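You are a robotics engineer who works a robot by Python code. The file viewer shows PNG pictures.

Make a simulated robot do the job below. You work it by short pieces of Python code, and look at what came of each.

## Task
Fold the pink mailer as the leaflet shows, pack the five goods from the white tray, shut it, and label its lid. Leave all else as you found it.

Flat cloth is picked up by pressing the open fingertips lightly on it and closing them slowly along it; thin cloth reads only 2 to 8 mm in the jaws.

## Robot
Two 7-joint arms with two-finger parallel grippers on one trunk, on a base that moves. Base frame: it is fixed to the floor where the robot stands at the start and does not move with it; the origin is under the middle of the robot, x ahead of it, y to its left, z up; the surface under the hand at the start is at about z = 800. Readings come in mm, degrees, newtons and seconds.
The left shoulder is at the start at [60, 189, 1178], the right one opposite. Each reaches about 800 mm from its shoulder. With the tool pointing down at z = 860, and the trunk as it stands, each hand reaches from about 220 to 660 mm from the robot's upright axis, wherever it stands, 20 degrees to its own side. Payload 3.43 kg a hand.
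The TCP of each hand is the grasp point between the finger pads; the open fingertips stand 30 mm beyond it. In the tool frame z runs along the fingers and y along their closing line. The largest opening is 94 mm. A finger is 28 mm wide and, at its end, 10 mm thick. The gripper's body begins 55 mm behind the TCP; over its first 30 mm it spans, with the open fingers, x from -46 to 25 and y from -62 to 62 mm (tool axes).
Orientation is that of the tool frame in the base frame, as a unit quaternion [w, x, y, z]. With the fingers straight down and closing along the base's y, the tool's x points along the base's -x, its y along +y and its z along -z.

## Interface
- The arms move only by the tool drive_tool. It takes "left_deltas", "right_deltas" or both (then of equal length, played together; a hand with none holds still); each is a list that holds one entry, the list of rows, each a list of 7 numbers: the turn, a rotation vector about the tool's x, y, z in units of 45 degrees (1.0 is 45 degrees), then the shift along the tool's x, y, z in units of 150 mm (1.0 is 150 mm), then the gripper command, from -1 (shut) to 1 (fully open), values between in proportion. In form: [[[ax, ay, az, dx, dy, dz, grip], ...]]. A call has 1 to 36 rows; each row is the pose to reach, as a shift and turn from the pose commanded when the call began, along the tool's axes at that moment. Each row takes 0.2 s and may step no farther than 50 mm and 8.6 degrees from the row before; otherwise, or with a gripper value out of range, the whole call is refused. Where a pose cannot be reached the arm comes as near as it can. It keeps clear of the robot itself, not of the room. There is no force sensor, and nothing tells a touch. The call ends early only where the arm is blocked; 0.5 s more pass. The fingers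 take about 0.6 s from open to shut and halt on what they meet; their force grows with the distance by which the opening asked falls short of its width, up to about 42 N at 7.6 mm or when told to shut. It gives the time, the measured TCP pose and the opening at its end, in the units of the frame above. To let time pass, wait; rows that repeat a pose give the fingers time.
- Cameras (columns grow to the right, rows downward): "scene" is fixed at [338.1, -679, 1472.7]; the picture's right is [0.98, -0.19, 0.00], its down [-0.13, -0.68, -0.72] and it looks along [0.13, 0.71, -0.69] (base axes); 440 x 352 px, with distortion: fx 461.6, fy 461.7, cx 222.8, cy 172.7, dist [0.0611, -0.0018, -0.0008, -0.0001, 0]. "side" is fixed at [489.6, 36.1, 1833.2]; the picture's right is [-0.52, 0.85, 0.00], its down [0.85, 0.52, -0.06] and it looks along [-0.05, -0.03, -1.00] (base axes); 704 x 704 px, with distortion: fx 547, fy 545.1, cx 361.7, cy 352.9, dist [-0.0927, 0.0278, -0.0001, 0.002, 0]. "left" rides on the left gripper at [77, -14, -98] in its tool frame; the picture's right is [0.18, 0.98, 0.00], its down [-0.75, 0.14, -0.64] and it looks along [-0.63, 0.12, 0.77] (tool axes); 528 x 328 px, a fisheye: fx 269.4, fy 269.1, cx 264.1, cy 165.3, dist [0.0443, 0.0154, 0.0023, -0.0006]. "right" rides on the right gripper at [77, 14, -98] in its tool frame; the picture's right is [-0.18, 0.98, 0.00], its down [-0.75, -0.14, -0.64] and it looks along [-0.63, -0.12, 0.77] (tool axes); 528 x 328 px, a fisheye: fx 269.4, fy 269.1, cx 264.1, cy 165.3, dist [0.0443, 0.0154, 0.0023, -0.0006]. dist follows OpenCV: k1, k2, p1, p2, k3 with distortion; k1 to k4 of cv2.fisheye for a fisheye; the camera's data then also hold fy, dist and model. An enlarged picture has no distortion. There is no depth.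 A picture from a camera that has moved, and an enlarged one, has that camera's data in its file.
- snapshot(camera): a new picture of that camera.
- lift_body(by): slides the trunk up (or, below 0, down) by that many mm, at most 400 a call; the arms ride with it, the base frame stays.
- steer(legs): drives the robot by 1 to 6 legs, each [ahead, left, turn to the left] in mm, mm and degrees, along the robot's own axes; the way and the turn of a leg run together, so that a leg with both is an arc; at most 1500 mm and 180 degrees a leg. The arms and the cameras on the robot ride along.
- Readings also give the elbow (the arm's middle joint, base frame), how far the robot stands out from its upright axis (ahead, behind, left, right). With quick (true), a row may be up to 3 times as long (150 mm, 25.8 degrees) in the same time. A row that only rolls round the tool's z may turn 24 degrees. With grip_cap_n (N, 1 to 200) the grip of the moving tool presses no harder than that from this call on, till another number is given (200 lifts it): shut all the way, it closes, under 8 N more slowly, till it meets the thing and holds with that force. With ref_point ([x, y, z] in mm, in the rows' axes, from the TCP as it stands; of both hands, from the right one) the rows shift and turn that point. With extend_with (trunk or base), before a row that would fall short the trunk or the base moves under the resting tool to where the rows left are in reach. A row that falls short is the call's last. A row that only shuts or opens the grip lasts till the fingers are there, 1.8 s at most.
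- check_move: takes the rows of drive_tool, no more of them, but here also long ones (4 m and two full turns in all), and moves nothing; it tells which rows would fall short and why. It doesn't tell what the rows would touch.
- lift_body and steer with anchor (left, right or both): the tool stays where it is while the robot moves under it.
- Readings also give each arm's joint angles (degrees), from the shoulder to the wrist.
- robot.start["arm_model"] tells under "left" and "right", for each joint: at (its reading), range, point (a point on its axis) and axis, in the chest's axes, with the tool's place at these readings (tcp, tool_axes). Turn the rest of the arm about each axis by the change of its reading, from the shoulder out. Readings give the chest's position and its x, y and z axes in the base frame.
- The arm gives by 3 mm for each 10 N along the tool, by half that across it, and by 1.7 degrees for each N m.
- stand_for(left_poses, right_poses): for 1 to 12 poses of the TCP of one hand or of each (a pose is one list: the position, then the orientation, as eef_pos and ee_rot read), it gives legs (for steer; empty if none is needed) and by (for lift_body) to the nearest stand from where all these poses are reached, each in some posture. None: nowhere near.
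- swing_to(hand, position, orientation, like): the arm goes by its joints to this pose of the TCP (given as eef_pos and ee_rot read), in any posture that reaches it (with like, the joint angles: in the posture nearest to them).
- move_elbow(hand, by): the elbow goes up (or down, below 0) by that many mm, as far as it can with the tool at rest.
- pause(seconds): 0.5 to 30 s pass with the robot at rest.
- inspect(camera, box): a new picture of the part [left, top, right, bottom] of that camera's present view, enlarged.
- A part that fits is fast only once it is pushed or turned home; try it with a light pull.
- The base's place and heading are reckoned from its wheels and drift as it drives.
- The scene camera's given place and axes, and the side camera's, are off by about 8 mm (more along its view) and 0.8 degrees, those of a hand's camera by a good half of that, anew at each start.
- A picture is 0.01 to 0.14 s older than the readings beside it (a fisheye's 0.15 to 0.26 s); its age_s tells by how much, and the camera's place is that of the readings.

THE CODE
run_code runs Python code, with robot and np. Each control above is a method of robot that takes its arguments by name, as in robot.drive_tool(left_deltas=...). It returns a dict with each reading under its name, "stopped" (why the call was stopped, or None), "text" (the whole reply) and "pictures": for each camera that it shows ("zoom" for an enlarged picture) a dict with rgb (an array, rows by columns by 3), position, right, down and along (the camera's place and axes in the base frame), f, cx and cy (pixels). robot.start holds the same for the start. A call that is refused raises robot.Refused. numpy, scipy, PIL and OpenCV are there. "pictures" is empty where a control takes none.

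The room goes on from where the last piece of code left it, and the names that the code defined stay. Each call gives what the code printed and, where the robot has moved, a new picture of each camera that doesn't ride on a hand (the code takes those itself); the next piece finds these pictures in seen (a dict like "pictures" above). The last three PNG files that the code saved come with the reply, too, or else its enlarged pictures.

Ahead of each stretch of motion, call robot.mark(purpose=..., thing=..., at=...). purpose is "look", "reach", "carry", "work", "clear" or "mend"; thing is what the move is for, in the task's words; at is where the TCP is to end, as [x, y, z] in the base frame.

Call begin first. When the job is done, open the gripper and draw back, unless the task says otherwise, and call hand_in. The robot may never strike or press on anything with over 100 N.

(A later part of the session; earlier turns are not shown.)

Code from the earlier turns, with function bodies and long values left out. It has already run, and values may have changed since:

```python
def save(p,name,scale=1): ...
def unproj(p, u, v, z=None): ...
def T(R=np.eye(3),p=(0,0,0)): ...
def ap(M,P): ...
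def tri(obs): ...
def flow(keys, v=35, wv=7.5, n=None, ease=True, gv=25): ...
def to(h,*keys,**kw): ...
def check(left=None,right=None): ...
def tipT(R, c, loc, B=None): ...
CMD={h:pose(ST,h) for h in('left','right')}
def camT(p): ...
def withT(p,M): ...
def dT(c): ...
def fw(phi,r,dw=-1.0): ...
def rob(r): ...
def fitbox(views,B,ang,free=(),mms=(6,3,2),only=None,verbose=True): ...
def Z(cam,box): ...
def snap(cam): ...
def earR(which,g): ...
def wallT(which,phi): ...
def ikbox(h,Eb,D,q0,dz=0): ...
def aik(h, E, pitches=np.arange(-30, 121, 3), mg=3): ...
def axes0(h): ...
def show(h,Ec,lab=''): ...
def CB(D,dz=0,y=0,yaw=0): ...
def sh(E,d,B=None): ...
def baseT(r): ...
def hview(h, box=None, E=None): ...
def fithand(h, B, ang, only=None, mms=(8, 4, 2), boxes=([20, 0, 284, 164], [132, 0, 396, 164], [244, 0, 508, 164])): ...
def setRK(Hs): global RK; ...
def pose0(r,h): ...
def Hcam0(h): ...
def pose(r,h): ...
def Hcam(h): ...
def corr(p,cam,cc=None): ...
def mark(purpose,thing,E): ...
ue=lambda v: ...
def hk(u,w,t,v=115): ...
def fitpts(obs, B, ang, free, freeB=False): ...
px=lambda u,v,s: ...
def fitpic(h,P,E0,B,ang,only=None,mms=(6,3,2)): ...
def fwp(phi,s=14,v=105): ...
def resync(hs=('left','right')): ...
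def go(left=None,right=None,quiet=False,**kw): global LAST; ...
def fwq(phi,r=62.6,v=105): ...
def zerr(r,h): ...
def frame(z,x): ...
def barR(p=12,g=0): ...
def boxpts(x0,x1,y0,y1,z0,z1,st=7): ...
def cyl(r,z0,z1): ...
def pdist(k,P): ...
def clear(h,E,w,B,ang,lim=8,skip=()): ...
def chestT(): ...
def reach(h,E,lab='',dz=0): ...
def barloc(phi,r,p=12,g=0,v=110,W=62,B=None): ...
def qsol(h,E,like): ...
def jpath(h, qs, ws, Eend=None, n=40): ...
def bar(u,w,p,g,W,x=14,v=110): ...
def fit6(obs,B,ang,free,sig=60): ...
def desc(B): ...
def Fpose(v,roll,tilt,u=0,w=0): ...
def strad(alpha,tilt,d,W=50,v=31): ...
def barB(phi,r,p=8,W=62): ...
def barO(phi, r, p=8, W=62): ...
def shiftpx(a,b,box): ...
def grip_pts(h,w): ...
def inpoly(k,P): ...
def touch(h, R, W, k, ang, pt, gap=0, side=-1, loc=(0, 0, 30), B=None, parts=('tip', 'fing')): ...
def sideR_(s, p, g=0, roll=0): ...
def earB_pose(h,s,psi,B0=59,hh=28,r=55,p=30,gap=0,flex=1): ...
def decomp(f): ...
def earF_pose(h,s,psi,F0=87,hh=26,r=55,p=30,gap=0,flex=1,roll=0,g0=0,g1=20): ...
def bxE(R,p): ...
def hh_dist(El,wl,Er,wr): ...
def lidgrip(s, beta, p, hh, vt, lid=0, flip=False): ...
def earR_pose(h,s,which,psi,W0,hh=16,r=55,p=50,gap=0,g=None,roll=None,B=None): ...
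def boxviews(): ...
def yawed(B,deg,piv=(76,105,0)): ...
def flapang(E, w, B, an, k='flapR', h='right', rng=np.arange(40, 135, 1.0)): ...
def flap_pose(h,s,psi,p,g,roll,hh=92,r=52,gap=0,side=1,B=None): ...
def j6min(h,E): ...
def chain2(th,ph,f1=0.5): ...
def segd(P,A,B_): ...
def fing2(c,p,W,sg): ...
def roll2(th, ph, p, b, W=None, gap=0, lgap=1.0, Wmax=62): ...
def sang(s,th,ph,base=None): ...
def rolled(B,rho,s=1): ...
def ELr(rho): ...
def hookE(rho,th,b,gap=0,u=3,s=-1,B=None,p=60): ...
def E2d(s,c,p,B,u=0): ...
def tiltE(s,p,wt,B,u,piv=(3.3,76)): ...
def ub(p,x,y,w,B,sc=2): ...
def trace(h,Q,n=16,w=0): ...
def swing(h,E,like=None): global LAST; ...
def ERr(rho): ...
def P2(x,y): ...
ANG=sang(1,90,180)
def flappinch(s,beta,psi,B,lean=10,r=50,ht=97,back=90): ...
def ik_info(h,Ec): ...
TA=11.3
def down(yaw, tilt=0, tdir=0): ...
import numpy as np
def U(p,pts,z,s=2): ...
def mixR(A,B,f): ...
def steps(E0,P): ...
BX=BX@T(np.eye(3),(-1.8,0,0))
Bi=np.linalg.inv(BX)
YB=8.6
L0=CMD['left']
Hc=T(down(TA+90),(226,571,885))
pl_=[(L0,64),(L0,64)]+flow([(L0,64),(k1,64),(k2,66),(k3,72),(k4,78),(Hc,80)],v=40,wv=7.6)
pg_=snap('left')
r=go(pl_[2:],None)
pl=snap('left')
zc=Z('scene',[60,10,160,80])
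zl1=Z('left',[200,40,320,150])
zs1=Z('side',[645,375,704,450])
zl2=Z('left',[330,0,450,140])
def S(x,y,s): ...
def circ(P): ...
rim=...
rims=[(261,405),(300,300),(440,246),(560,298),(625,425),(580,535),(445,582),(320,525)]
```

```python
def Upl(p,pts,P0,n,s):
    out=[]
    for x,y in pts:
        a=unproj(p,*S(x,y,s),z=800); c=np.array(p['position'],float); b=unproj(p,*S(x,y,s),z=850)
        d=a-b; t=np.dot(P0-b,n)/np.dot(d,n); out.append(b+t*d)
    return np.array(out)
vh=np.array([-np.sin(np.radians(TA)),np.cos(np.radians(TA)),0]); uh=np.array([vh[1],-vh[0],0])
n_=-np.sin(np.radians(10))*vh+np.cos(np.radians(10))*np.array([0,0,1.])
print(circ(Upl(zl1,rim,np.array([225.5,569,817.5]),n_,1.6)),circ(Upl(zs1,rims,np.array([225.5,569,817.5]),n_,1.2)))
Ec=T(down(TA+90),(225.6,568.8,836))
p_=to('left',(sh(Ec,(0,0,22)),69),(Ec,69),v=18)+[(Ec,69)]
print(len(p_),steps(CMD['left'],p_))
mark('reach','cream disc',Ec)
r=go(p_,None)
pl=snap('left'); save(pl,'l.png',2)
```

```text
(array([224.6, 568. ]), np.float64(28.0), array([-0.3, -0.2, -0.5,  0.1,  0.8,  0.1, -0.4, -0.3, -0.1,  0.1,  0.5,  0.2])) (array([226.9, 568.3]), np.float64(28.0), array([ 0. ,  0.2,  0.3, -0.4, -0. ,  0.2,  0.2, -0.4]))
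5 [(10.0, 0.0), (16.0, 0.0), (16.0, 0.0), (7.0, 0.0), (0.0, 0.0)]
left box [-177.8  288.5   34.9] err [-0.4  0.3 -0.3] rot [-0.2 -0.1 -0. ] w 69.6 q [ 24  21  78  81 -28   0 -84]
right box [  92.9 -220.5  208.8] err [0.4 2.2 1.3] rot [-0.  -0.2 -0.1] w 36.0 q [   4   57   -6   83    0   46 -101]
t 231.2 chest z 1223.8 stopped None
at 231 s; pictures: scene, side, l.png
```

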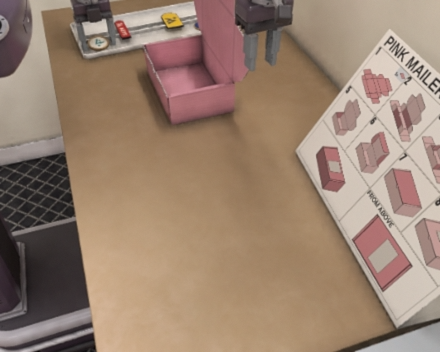

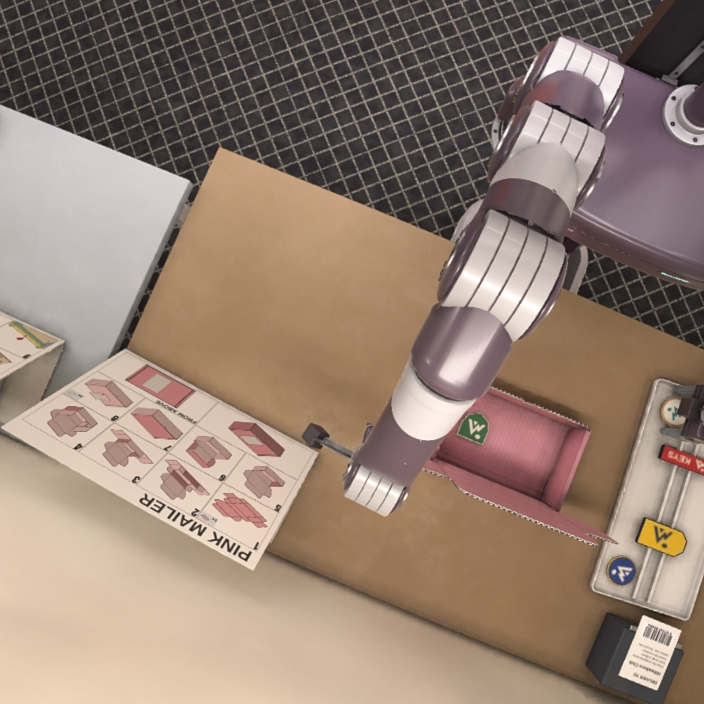

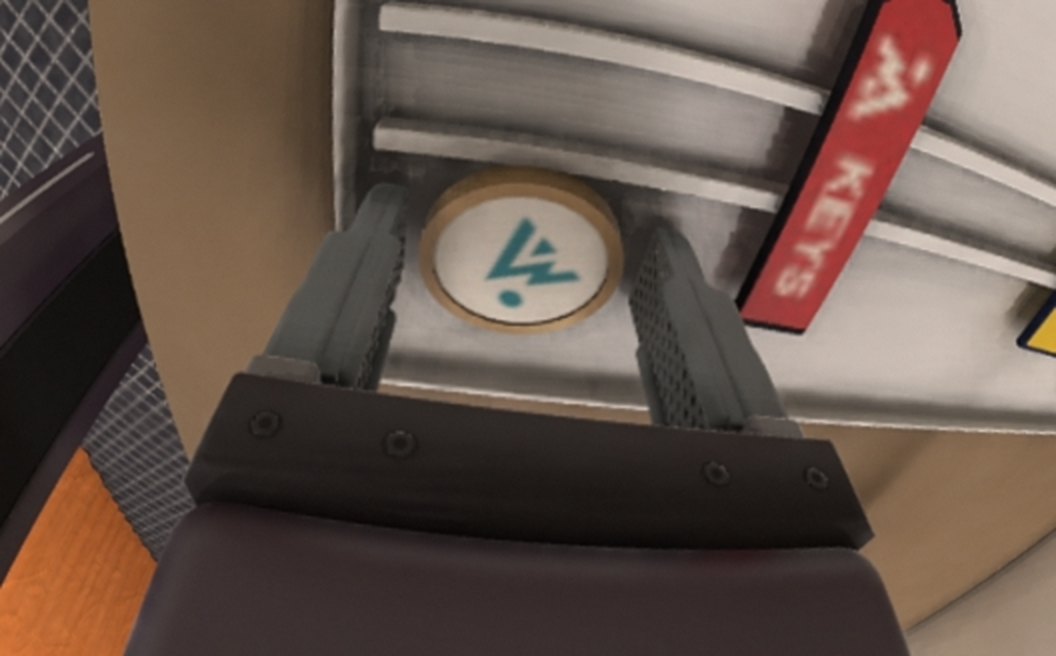

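```python
r=go([(Ec,0)],None,grip_cap_n=15)
def carry_path(L0,Pt,h=136,w=0,via=None,v=42):
    a=ap(Bi,L0[:3,3]); b=ap(Bi,Pt[:3,3])
    d=b-a; d[2]=0; L=np.linalg.norm(d); e=d/L
    R=lambda f: mixR(L0[:3,:3],Pt[:3,:3],f)
    ks=[(L0,w),(T(R(0.02),ap(BX,a+e*6+[0,0,40])),w)]
    if via is None:
        via=[a+e*min(70,0.3*L), b-e*55]
    for i,q in enumerate(via):
        ks.append((T(R(0.3+0.55*i/max(1,len(via)-1)),ap(BX,[q[0],q[1],h])),w))
    ks+= [(T(R(1),ap(BX,b-e*10+[0,0,78])),w),(sh(Pt,(0,0,30)),w)]
    return flow(ks,v=v)[:-1]+[(sh(Pt,(0,0,30)),w),(sh(Pt,(0,0,9)),w),(Pt,w)]
Pc=T(down(YB+90),ap(BX,(15,60,33.0)))
L0=CMD['left']
pl_=carry_path(L0,Pc,via=[(-125,235),(-20,112)])
print(len(pl_),steps(L0,pl_))
for E,w in pl_: 
    print(np.round(ap(Bi,E[:3,3])),clear('left',E,58,BX,ANG,lim=14))
check(pl_,None)
```

```text
left box [-178.1  288.3   34.9] err [-0.6  0.  -0.3] rot [ 0.2 -0.  -0.1] w 55.6 q [ 24  20  80  80 -28   0 -83]
right box [  92.4 -220.9  209. ] err [-0.1  1.8  1.5] rot [-0.  -0.2 -0.1] w 36.0 q [   4   57   -6   83    0   46 -101]
t 232.8 chest z 1223.9 stopped None
13 [(25.0, 0.0), (38.0, 0.2), (46.0, 0.3), (37.0, 0.3), (39.0, 0.4), (42.0, 0.4), (42.0, 0.4), (40.0, 0.3), (43.0, 0.3), (36.0, 0.0), (19.0, 0.0), (21.0, 0.0), (9.0, 0.0)]
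[-176.  286.   60.] 
[-166.  276.   96.] 
[-143.  253.  127.] 
[-118.  227.  136.] 
[-92. 199. 136.] 
[-64. 167. 136.] 
[-37. 135. 136.] 
[-14. 103. 135.] 
[  7.  70. 115.] 
[14. 61. 82.] body/lid 13, wrist/tuck 12
[15. 60. 63.] rail/lid 14, body/lid 12, wrist/tuck 11
[15. 60. 42.] tip+/table 13, tip+/floor 11, tip-/table 13, tip-/floor 11, rail/lid 13, body/lid 12, wrist/lid 11, wrist/tuck 11
[15. 60. 33.] tip+/table 4, tip+/floor 2, tip-/table 4, tip-/floor 2, rail/lid 13, body/lid 12, wrist/lid 11, wrist/tuck 11
13 rows: every row is in reach
at 233 s; pictures: scene, side
```

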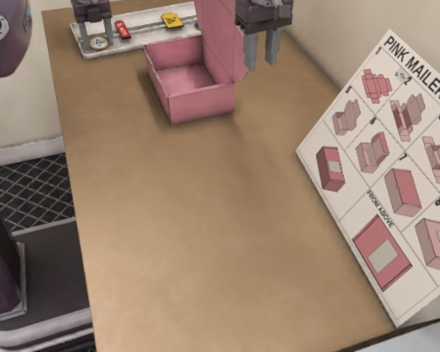

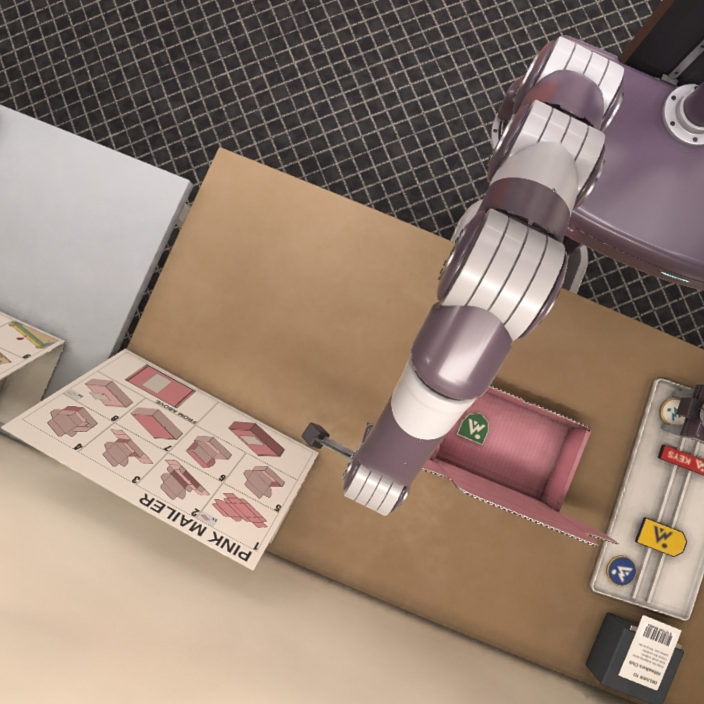

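```python
mark('carry','cream disc',Pc)
r=go(pl_,None)
pl=snap('left'); save(pl,'l.png',2)
zs1=Z('side',[630,430,704,570]); save(zs1,'zs1.png',1.2)
```

```text
left box [15.2 60.  32.4] err [ 0.2  0.  -0.6] rot [-0.2 -0.1  0.2] w 55.6 q [-17  76  -7  93   0  18 -73]
right box [  94.3 -221.6  208.2] err [1.8 1.1 0.7] rot [-0.  -0.2 -0.1] w 36.0 q [   4   55   -1   81    0   46 -101]
t 236.0 chest z 1222.7 stopped None
at 236 s; pictures: scene, side, l.png, zs1.png
```

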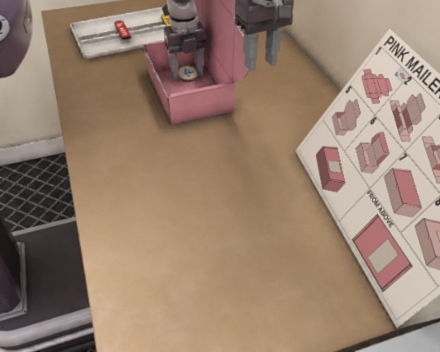

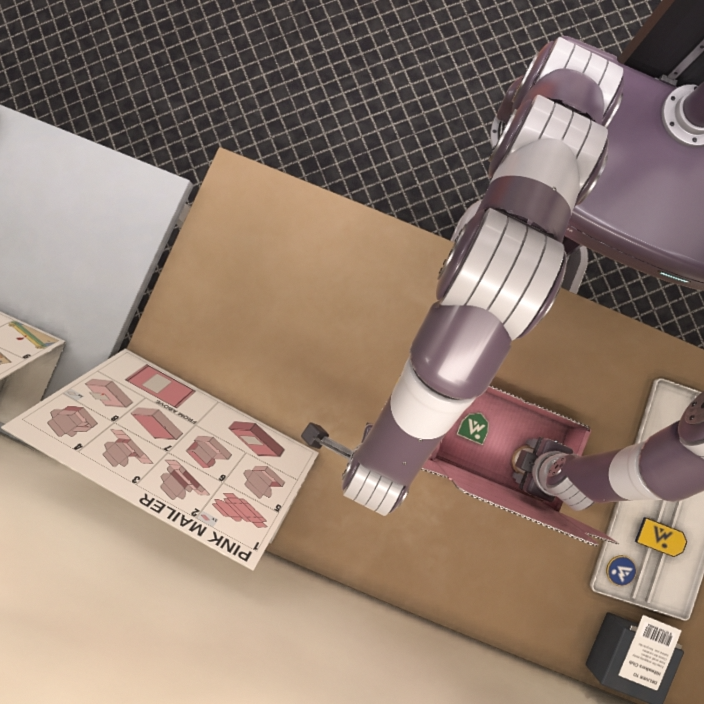

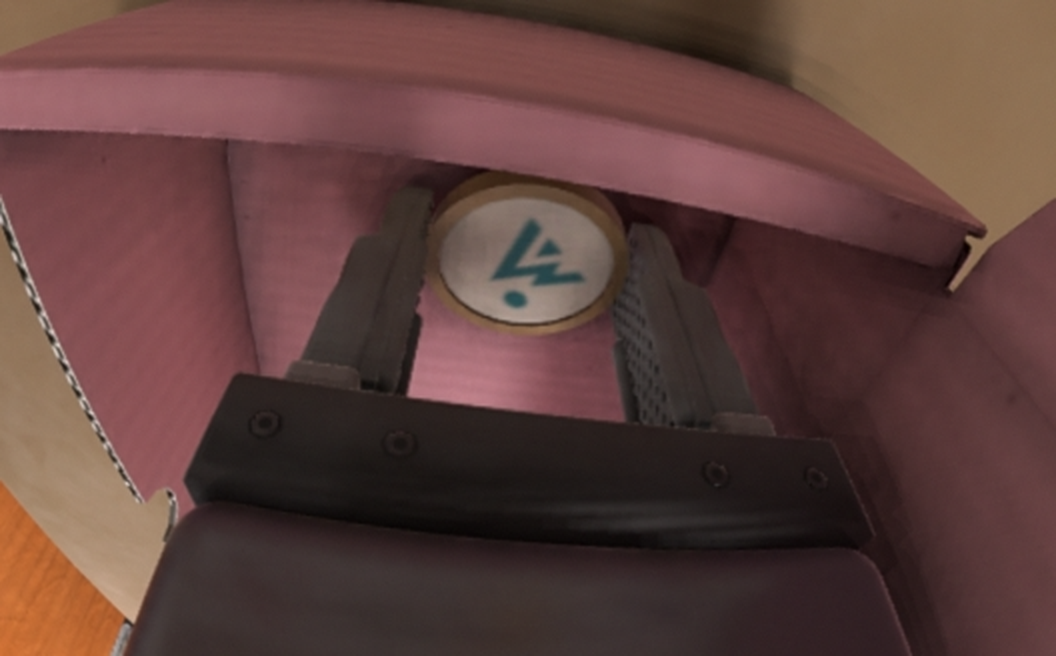

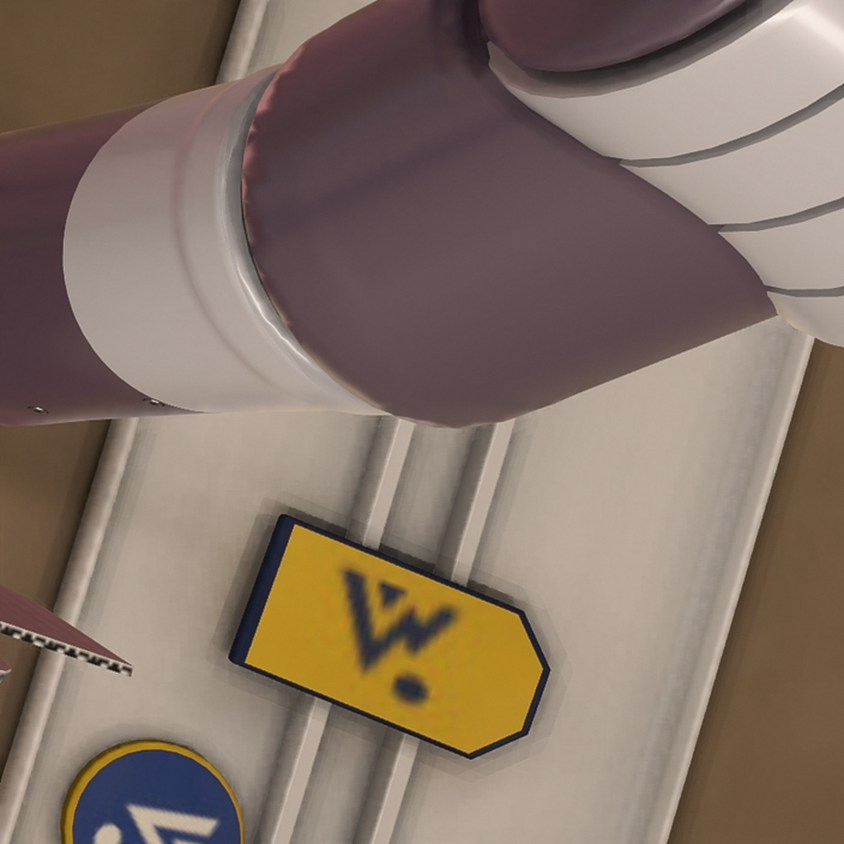

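```python
def fetch_path(L0,Pt,w0,w1,via,h=134,v=42,endh=None):
    a=ap(Bi,L0[:3,3]); b=ap(Bi,Pt[:3,3])
    d=b-a; d[2]=0; L=np.linalg.norm(d); e=d/L
    R=lambda f: mixR(L0[:3,:3],Pt[:3,:3],f)
    ks=[(L0,w0),(T(R(0),ap(BX,[a[0],a[1],a[2]+30])),w0),(T(R(0.03),ap(BX,[a[0]+e[0]*8,a[1]+e[1]*8,100])),w0)]
    for i,q in enumerate(via):
        f=0.25+0.6*i/max(1,len(via)-1)
        ks.append((T(R(f),ap(BX,[q[0],q[1],h if len(q)<3 else q[2]])),w0+(w1-w0)*f))
    if endh is not None:
        ks+=[(sh(Pt,(0,0,endh)),w1)]
        return flow(ks,v=v)
    ks+=[(T(R(1),ap(BX,b-e*5+[0,0,50])),w1),(sh(Pt,(0,0,24)),w1)]
    return flow(ks,v=v)[:-1]+[(sh(Pt,(0,0,24)),w1),(sh(Pt,(0,0,7)),w1),(Pt,w1)]
Er=T(down(100.7),(295.5,630,841.5))
print(np.round(ap(Bi,Er[:3,3])))
L0=CMD['left']
pl_=fetch_path(L0,Er,65,44,[(-8,125),(-78,285,122)])
print(len(pl_),steps(L0,pl_))
for E,w in pl_: 
    print(np.round(ap(Bi,E[:3,3])),round(w),clear('left',E,w,BX,ANG,lim=12))
mark('clear','cream disc',L0)
r=go([(L0,65)],None,quiet=True)
pg_=snap('left'); save(pg_,'g.png',1.5)
mark('reach','red tag',Er)
r=go(pl_,None)
pl=snap('left'); save(pl,'l.png',2)
```

```text
[-99. 338.  41.]
13 [(24.0, 0.0), (41.0, 0.1), (38.0, 0.2), (42.0, 0.3), (39.0, 0.3), (41.0, 0.3), (41.0, 0.3), (39.0, 0.3), (42.0, 0.2), (37.0, 0.2), (17.0, 0.0), (17.0, 0.0), (7.0, 0.0)]
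[15. 60. 57.] 65 wrist/tuck 11
[12. 66. 97.] 65 
[  3.  92. 124.] 62 
[-10. 130. 134.] 59 
[-25. 167. 133.] 56 
[-42. 204. 131.] 54 
[-59. 242. 128.] 51 
[-75. 278. 123.] 48 
[-90. 314. 110.] 46 
[-98. 336.  82.] 44 
[-99. 338.  65.] 44 
[-99. 338.  48.] 44 
[-99. 338.  41.] 44 tip+/table 11, tip-/table 11
left box [-98.9 340.1  41.3] err [0.1 2.  0.7] rot [ 0.2 -0.  -0.3] w 43.7 q [  27   63    5  112    0    0 -114]
right box [  94.  -221.5  208.4] err [1.4 1.2 0.9] rot [-0.  -0.2 -0.1] w 36.0 q [   4   55   -1   80    0   46 -101]
t 240.2 chest z 1222.9 stopped None
at 240 s; pictures: scene, side, g.png, l.png
```

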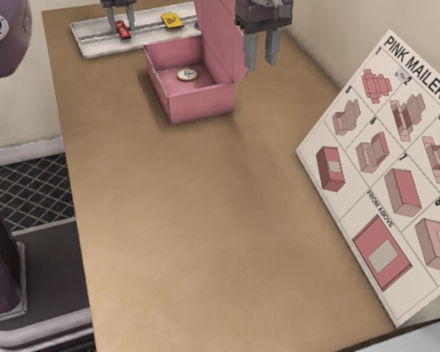

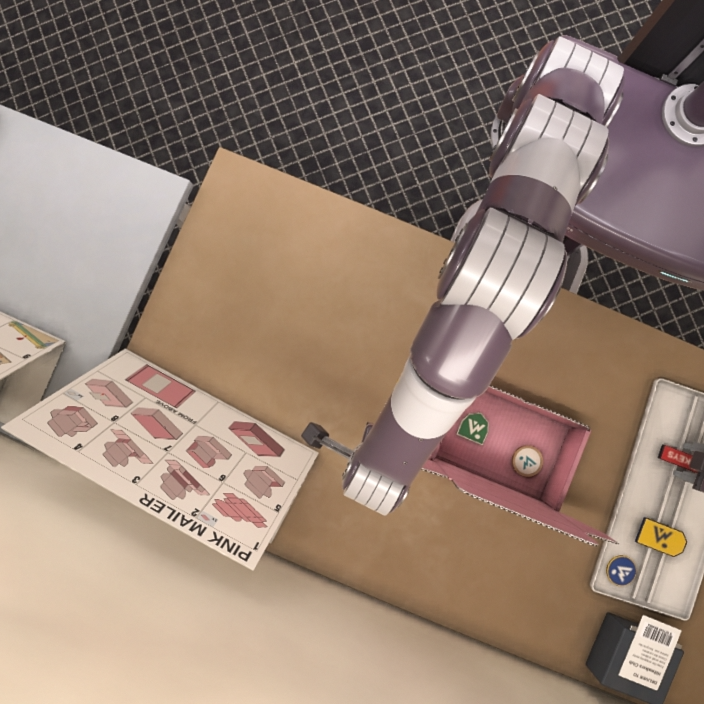

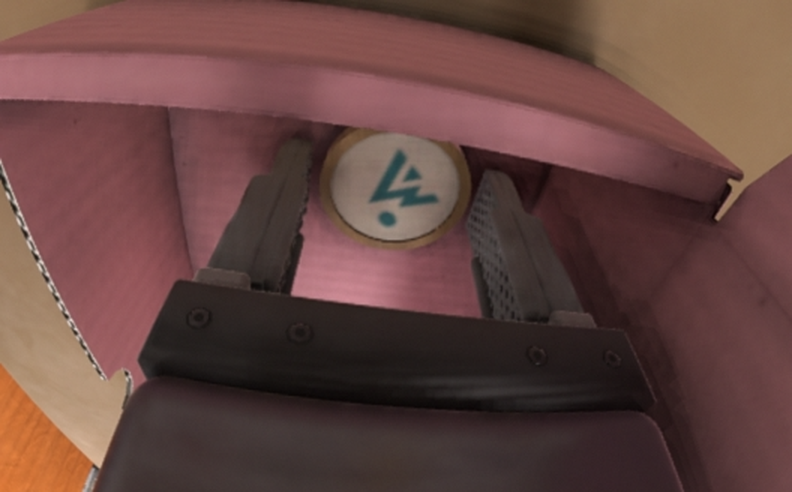

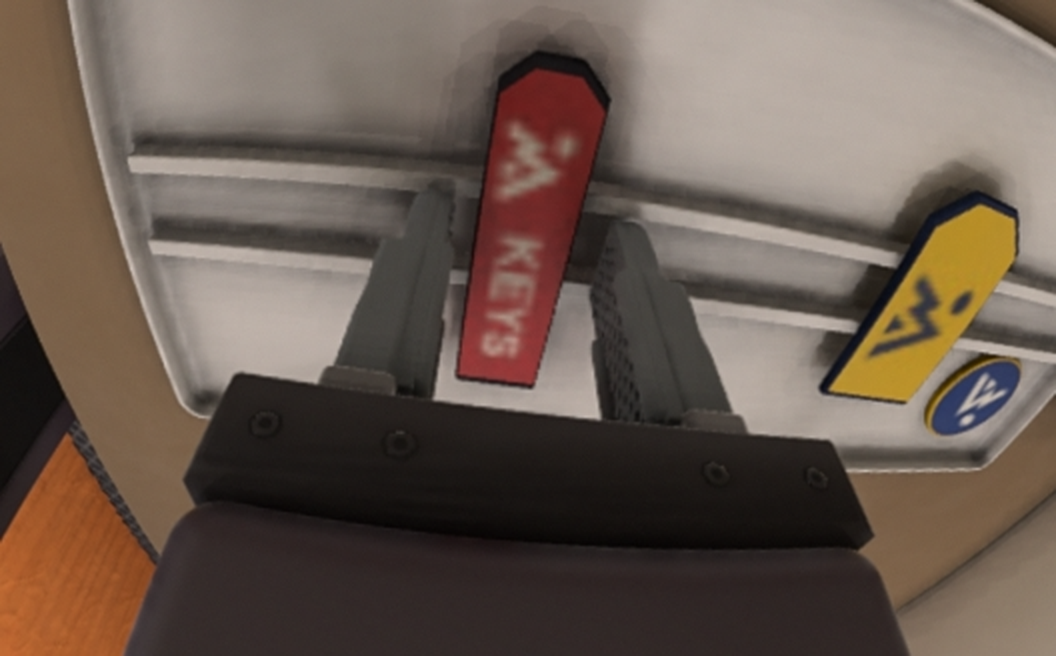

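```python
zl3=Z('left',[215,15,325,205]); save(zl3,'zl3.png',1.6)
zl4=Z('left',[400,85,520,225]); save(zl4,'zl4.png',1.6)
zs2=Z('side',[590,505,700,600]); save(zs2,'zs2.png',1.3)
```

```text
at 240 s; pictures: zl3.png, zl4.png, zs2.png
```

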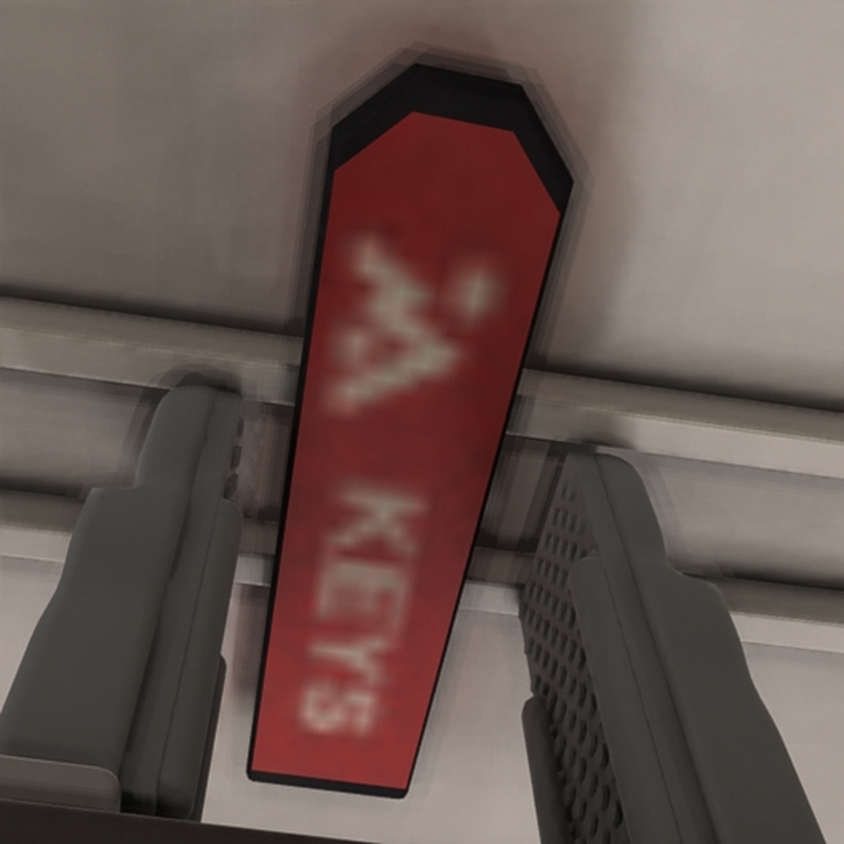

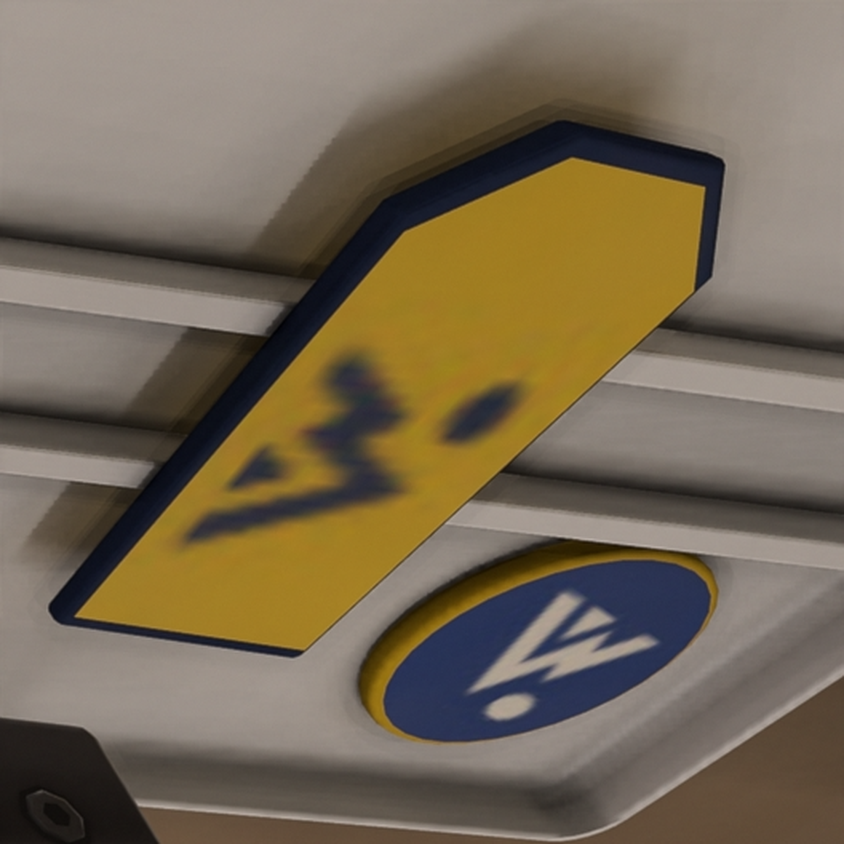

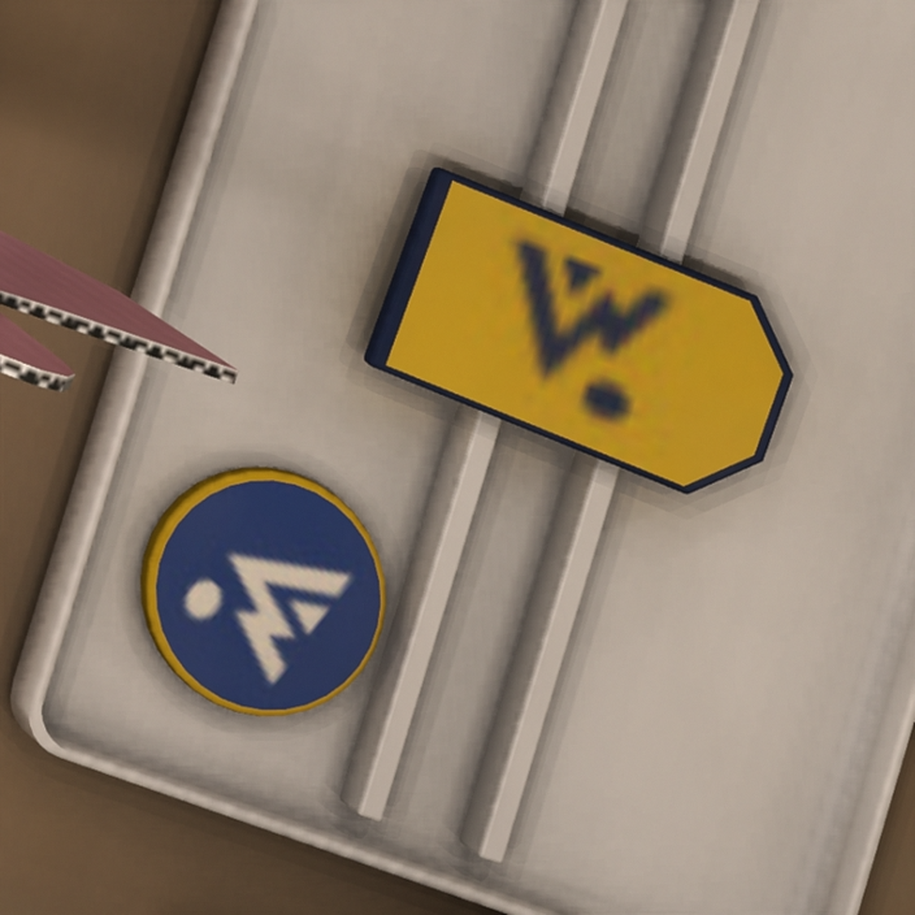

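```python
def tr(*obs):
    X,res=tri([(p,S(x,y,s)) for p,x,y,s in obs]); return np.round(X,1),np.round(res,1)
print('red',tr((zl2,438,42,1.6),(zl3,335,169,1.6)),tr((zl2,636,93,1.6),(zl3,559,213,1.6)),tr((zl2,258,778,1.6),(zl3,407,790,1.6)))
Yp=[]
for a,b in [((75,616),(452,181)),((304,651),(385,366)),((695,291),(686,486)),((705,186),(759,456)),((573,157),(784,373)),((404,231),(751,301))]:
    X,res=tr((zl4,*a,1.6),(zs2,*b,1.3)); Yp.append(X); print('yellow',X,res)
for nm,a,b in [('dot',(511,707),(202,598)),('Vtip',(468,694),(230,555)),('Wend',(660,641),(273,685)),('Vend',(566,592),(350,573))]:
    print('blue',nm,tr((zl4,*a,1.6),(zs2,*b,1.3)))
bl=[(158,585),(185,515),(262,480),(345,520),(380,595),(350,678),(268,711),(185,665)]
bl2=[(384,700),(440,627),(560,575),(660,561),(710,595),(650,674),(530,730),(430,740)]
for z in (807,809,811): print(z,circ(U(zs2,bl,z,1.3))[:2],circ(U(zl4,bl2,z,1.6))[:2])
```

```text
red (array([273.6, 671. , 818.8]), array([0.2, 0.2])) (array([299.1, 675.9, 818.9]), array([0.1, 0.1])) (array([317.1, 582.2, 818.7]), array([0.1, 0.1]))
yellow [428.9 616.3 817.8] [0.3 0.3]
yellow [475.  623.7 818. ] [0.2 0.2]
yellow [462.6 698.8 817.7] [0.1 0.1]
yellow [447.4 709.8 817.8] [0.5 0.5]
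yellow [427.5 706.1 817.3] [0.2 0.2]
yellow [416.7 691.  817.3] [0.5 0.5]
blue dot (array([545.4, 619.4, 808.2]), array([0.7, 0.7]))
blue Vtip (array([532.9, 619.6, 808.5]), array([0.2, 0.2]))
blue Wend (array([554.2, 643.9, 807.9]), array([0.5, 0.5]))
blue Vend (array([522. , 646.8, 808.2]), array([0.7, 0.7]))
807 (array([536.4, 632.7]), np.float64(26.7)) (array([538.9, 631.8]), np.float64(27.1))
809 (array([536.3, 631.6]), np.float64(26.6)) (array([535.1, 632.8]), np.float64(26.7))
811 (array([536.2, 630.4]), np.float64(26.6)) (array([531.3, 633.8]), np.float64(26.3))
at 240 s; pictures: none, as the robot has not moved
```

```python
r=go([(Er,0)],None,grip_cap_n=15)
wr=r['left_gripper_width']; print(wr)
Pr=T(down(YB+90),ap(BX,(-40,25,33.0)))
L0=CMD['left']
pl_=carry_path(L0,Pr,via=[(-86,265),(-47,70)],h=134)
print(len(pl_),steps(L0,pl_))
for E,w in pl_: 
    print(np.round(ap(Bi,E[:3,3])),clear('left',E,30,BX,ANG,lim=12))
assert 20<wr<32
for E,w in pl_:
    q=ap(Bi,E[:3,3]); assert not (q[2]<120 and 50<q[1]<185), q
mark('carry','red tag',Pr)
r=go(pl_,None)
pl=snap('left'); save(pl,'l.png',2)
```

```text
left box [-98.7 340.1  41.3] err [0.3 2.1 0.7] rot [-0.1 -0.1  0. ] w 27.4 q [  27   63    6  112    0    0 -114]
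right box [  94.3 -221.2  208.3] err [1.8 1.5 0.8] rot [-0.  -0.2 -0.1] w 36.0 q [   4   55   -1   80    0   47 -101]
t 241.6 chest z 1222.7 stopped None
27.4
13 [(27.0, 0.0), (39.0, 0.2), (47.0, 0.3), (38.0, 0.3), (41.0, 0.2), (44.0, 0.2), (44.0, 0.2), (41.0, 0.2), (42.0, 0.3), (38.0, 0.1), (19.0, 0.0), (21.0, 0.0), (9.0, 0.0)]
[-99. 335.  67.] 
[-96. 319. 102.] 
[-89. 282. 130.] 
[-82. 244. 134.] 
[-74. 204. 134.] 
[-65. 161. 134.] 
[-56. 118. 134.] 
[-48.  78. 134.] 
[-43.  40. 118.] 
[-40.  26.  82.] fing-/front 11
[-40.  25.  63.] fing-/front 9
[-40.  25.  42.] tip+/floor 11, tip-/floor 11, tip-/front 11, fing-/front 8
[-40.  25.  33.] tip+/table 4, tip+/floor 2, tip-/table 4, tip-/floor 2, tip-/front 10, fing-/front 7, carr-/front 9, rail/front 11
left box [-39.7  25.6  35.3] err [0.3 0.6 2.3] rot [ 0.  -0.   0.2] w 27.3 q [-24  67   5  97   0  11 -66]
right box [  94.  -222.   208.3] err [1.5 0.7 0.8] rot [-0.  -0.2 -0.1] w 36.0 q [   4   55   -1   80    0   46 -101]
t 244.6 chest z 1222.8 stopped None
at 245 s; pictures: scene, side, l.png
```

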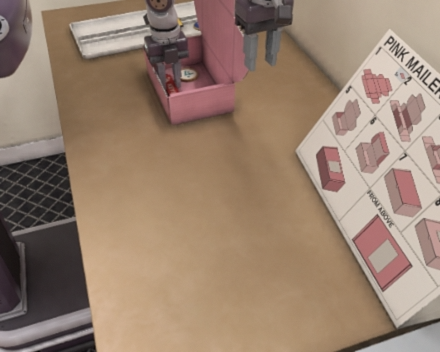

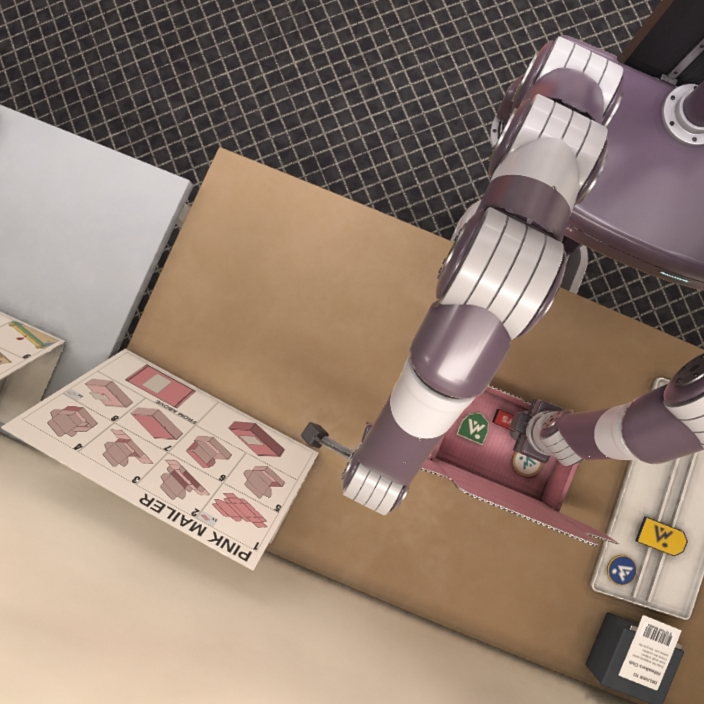

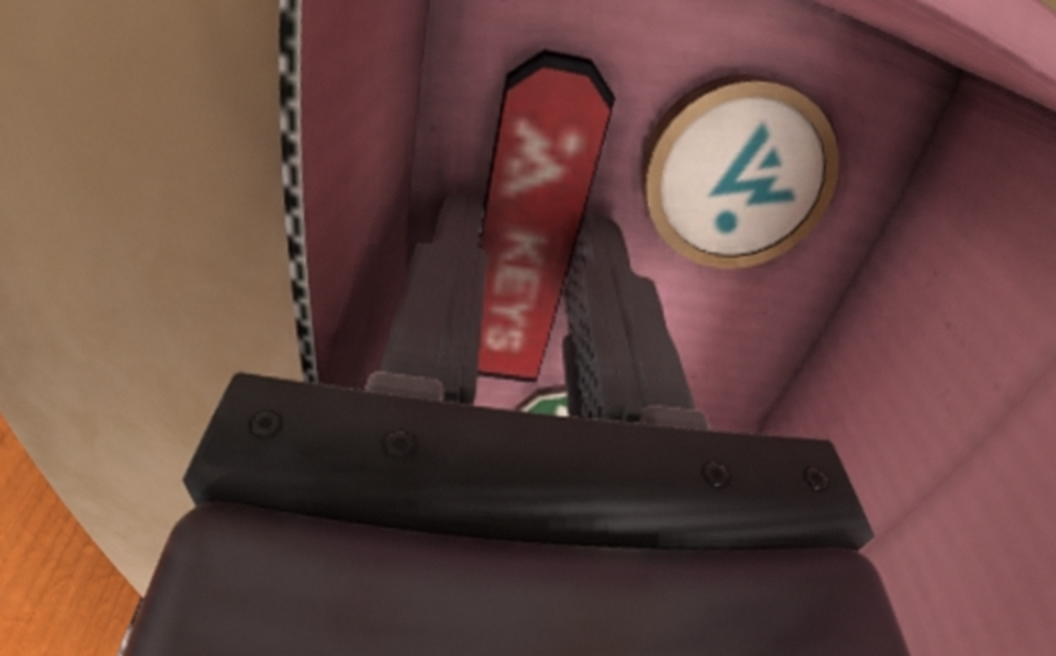

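```python
Ypa=np.array(Yp); print(Ypa[[0,1,2,5]].mean(0))
Ey=T(down(99.3),(445.3,662.0,841.0))
print(np.round(ap(Bi,Ey[:3,3])))
L0=CMD['left']
pl_=fetch_path(L0,Ey,35,64,[(-28,100),(20,280,122)])
print(len(pl_),steps(L0,pl_))
ok=True
for E,w in pl_: 
    c=clear('left',E,w,BX,ANG,lim=16)
    print(np.round(ap(Bi,E[:3,3])),round(w),c)
    if 'flap' in c or 'lid' in c or 'tuck' in c: ok=False
assert ok
mark('clear','red tag',L0)
r=go([(L0,35)],None,quiet=True)
pg_=snap('left'); save(pg_,'g.png',1.5)
mark('reach','yellow tag',Ey)
r=go(pl_,None)
pl=snap('left'); save(pl,'l.png',2)
```

```text
[445.8  657.45 817.7 ]
[ 54. 347.  40.]
14 [(24.0, 0.0), (40.0, 0.0), (36.0, 0.1), (43.0, 0.1), (38.0, 0.1), (40.0, 0.1), (41.0, 0.1), (40.0, 0.1), (38.0, 0.1), (45.0, 0.1), (33.0, 0.0), (17.0, 0.0), (17.0, 0.0), (7.0, 0.0)]
[-40.  25.  57.] 35 tip-/front 9, fing-/front 6
[-38.  31.  97.] 35 tip-/front 14
[-34.  57. 121.] 38 
[-28.  98. 134.] 42 
[-21. 136. 134.] 46 
[-12. 175. 132.] 49 
[ -1. 214. 129.] 53 
[ 11. 252. 126.] 57 
[ 23. 288. 121.] 60 
[ 43. 325. 106.] 62 
[ 53. 345.  81.] 64 
[ 54. 347.  64.] 64 
[ 54. 347.  47.] 64 
[ 54. 347.  40.] 64 tip+/table 10, tip-/table 10
left box [ 53.  348.2  43.4] err [-0.9  1.5  3.4] rot [ 0.2 -0.   0. ] w 64.2 q [  20   75    1   75    0   29 -109]
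right box [  93.9 -221.3  208.4] err [1.4 1.4 0.9] rot [-0.  -0.2 -0.1] w 36.0 q [   4   55   -1   80    0   46 -101]
t 248.4 chest z 1221.8 stopped None
at 248 s; pictures: scene, side, g.png, l.png
```

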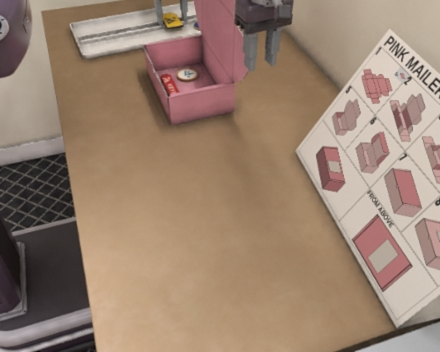

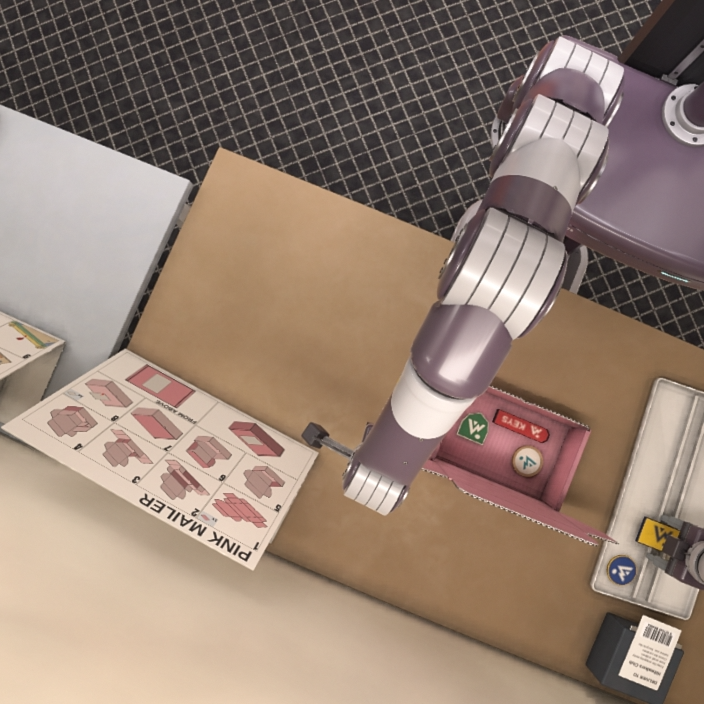

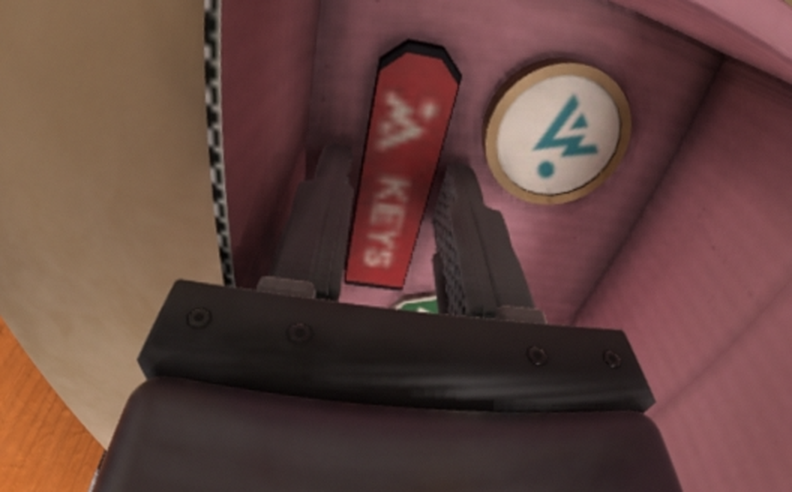

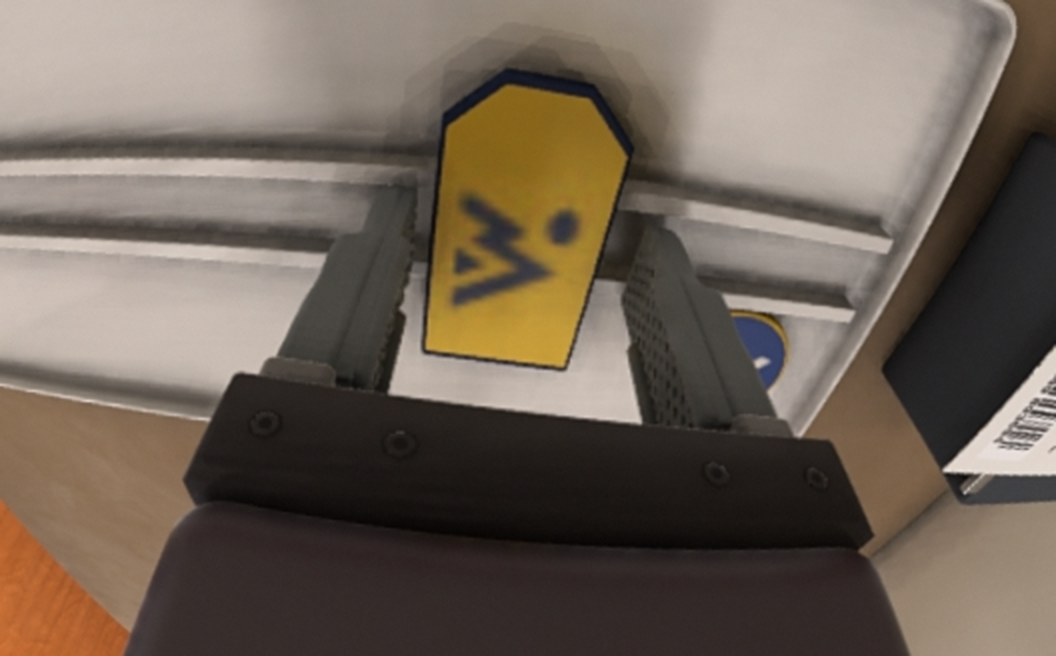

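```python
zl5=Z('left',[170,25,350,195]); save(zl5,'zl5.png',1.8)
zl6=Z('left',[170,70,230,130]); save(zl6,'zl6.png',1.2)
zs3=Z('side',[630,500,700,570]); save(zs3,'zs3.png',1.3)
print(r['text'][:900])
```

```text
time_s: 248.4
left_eef_pos: [450.3, 654.8, 844.4]
left_ee_rot: [-0.001, 0.652, 0.758, 0.001]
left_gripper_width: 64.2
left_joint angles: [19.5, 75.2, 0.6, 74.8, 0.0, 29.2, -108.6]
left_elbow: [305.4, 580.5, 1267.5]
right_eef_pos: [570.4, 96.8, 1010.2]
right_ee_rot: [0.005, 0.793, -0.609, -0.004]
right_gripper_width: 36.0
right_joint angles: [3.6, 54.9, -1.2, 80.5, -0.2, 46.5, -100.7]
right_elbow: [351.5, 79.3, 1381.4]
left joints allow a turn about the tool's z of: [60.0, -280.0]
trunk travel left (down, up): [-795.0, 195.0]
robot x, y, heading: [-12.5, 238.9, 7.9]
stands out: [607.0, 253.0, 453.0, 325.0]
chest position: [-8.9, 239.8, 1221.8]
chest axes: [[0.9909, 0.1345, -0.0017], [-0.1345, 0.9909, 0.0], [0.0017, 0.0002, 1.0]]
at 248 s; pictures: zl5.png, zl6.png, zs3.png
```

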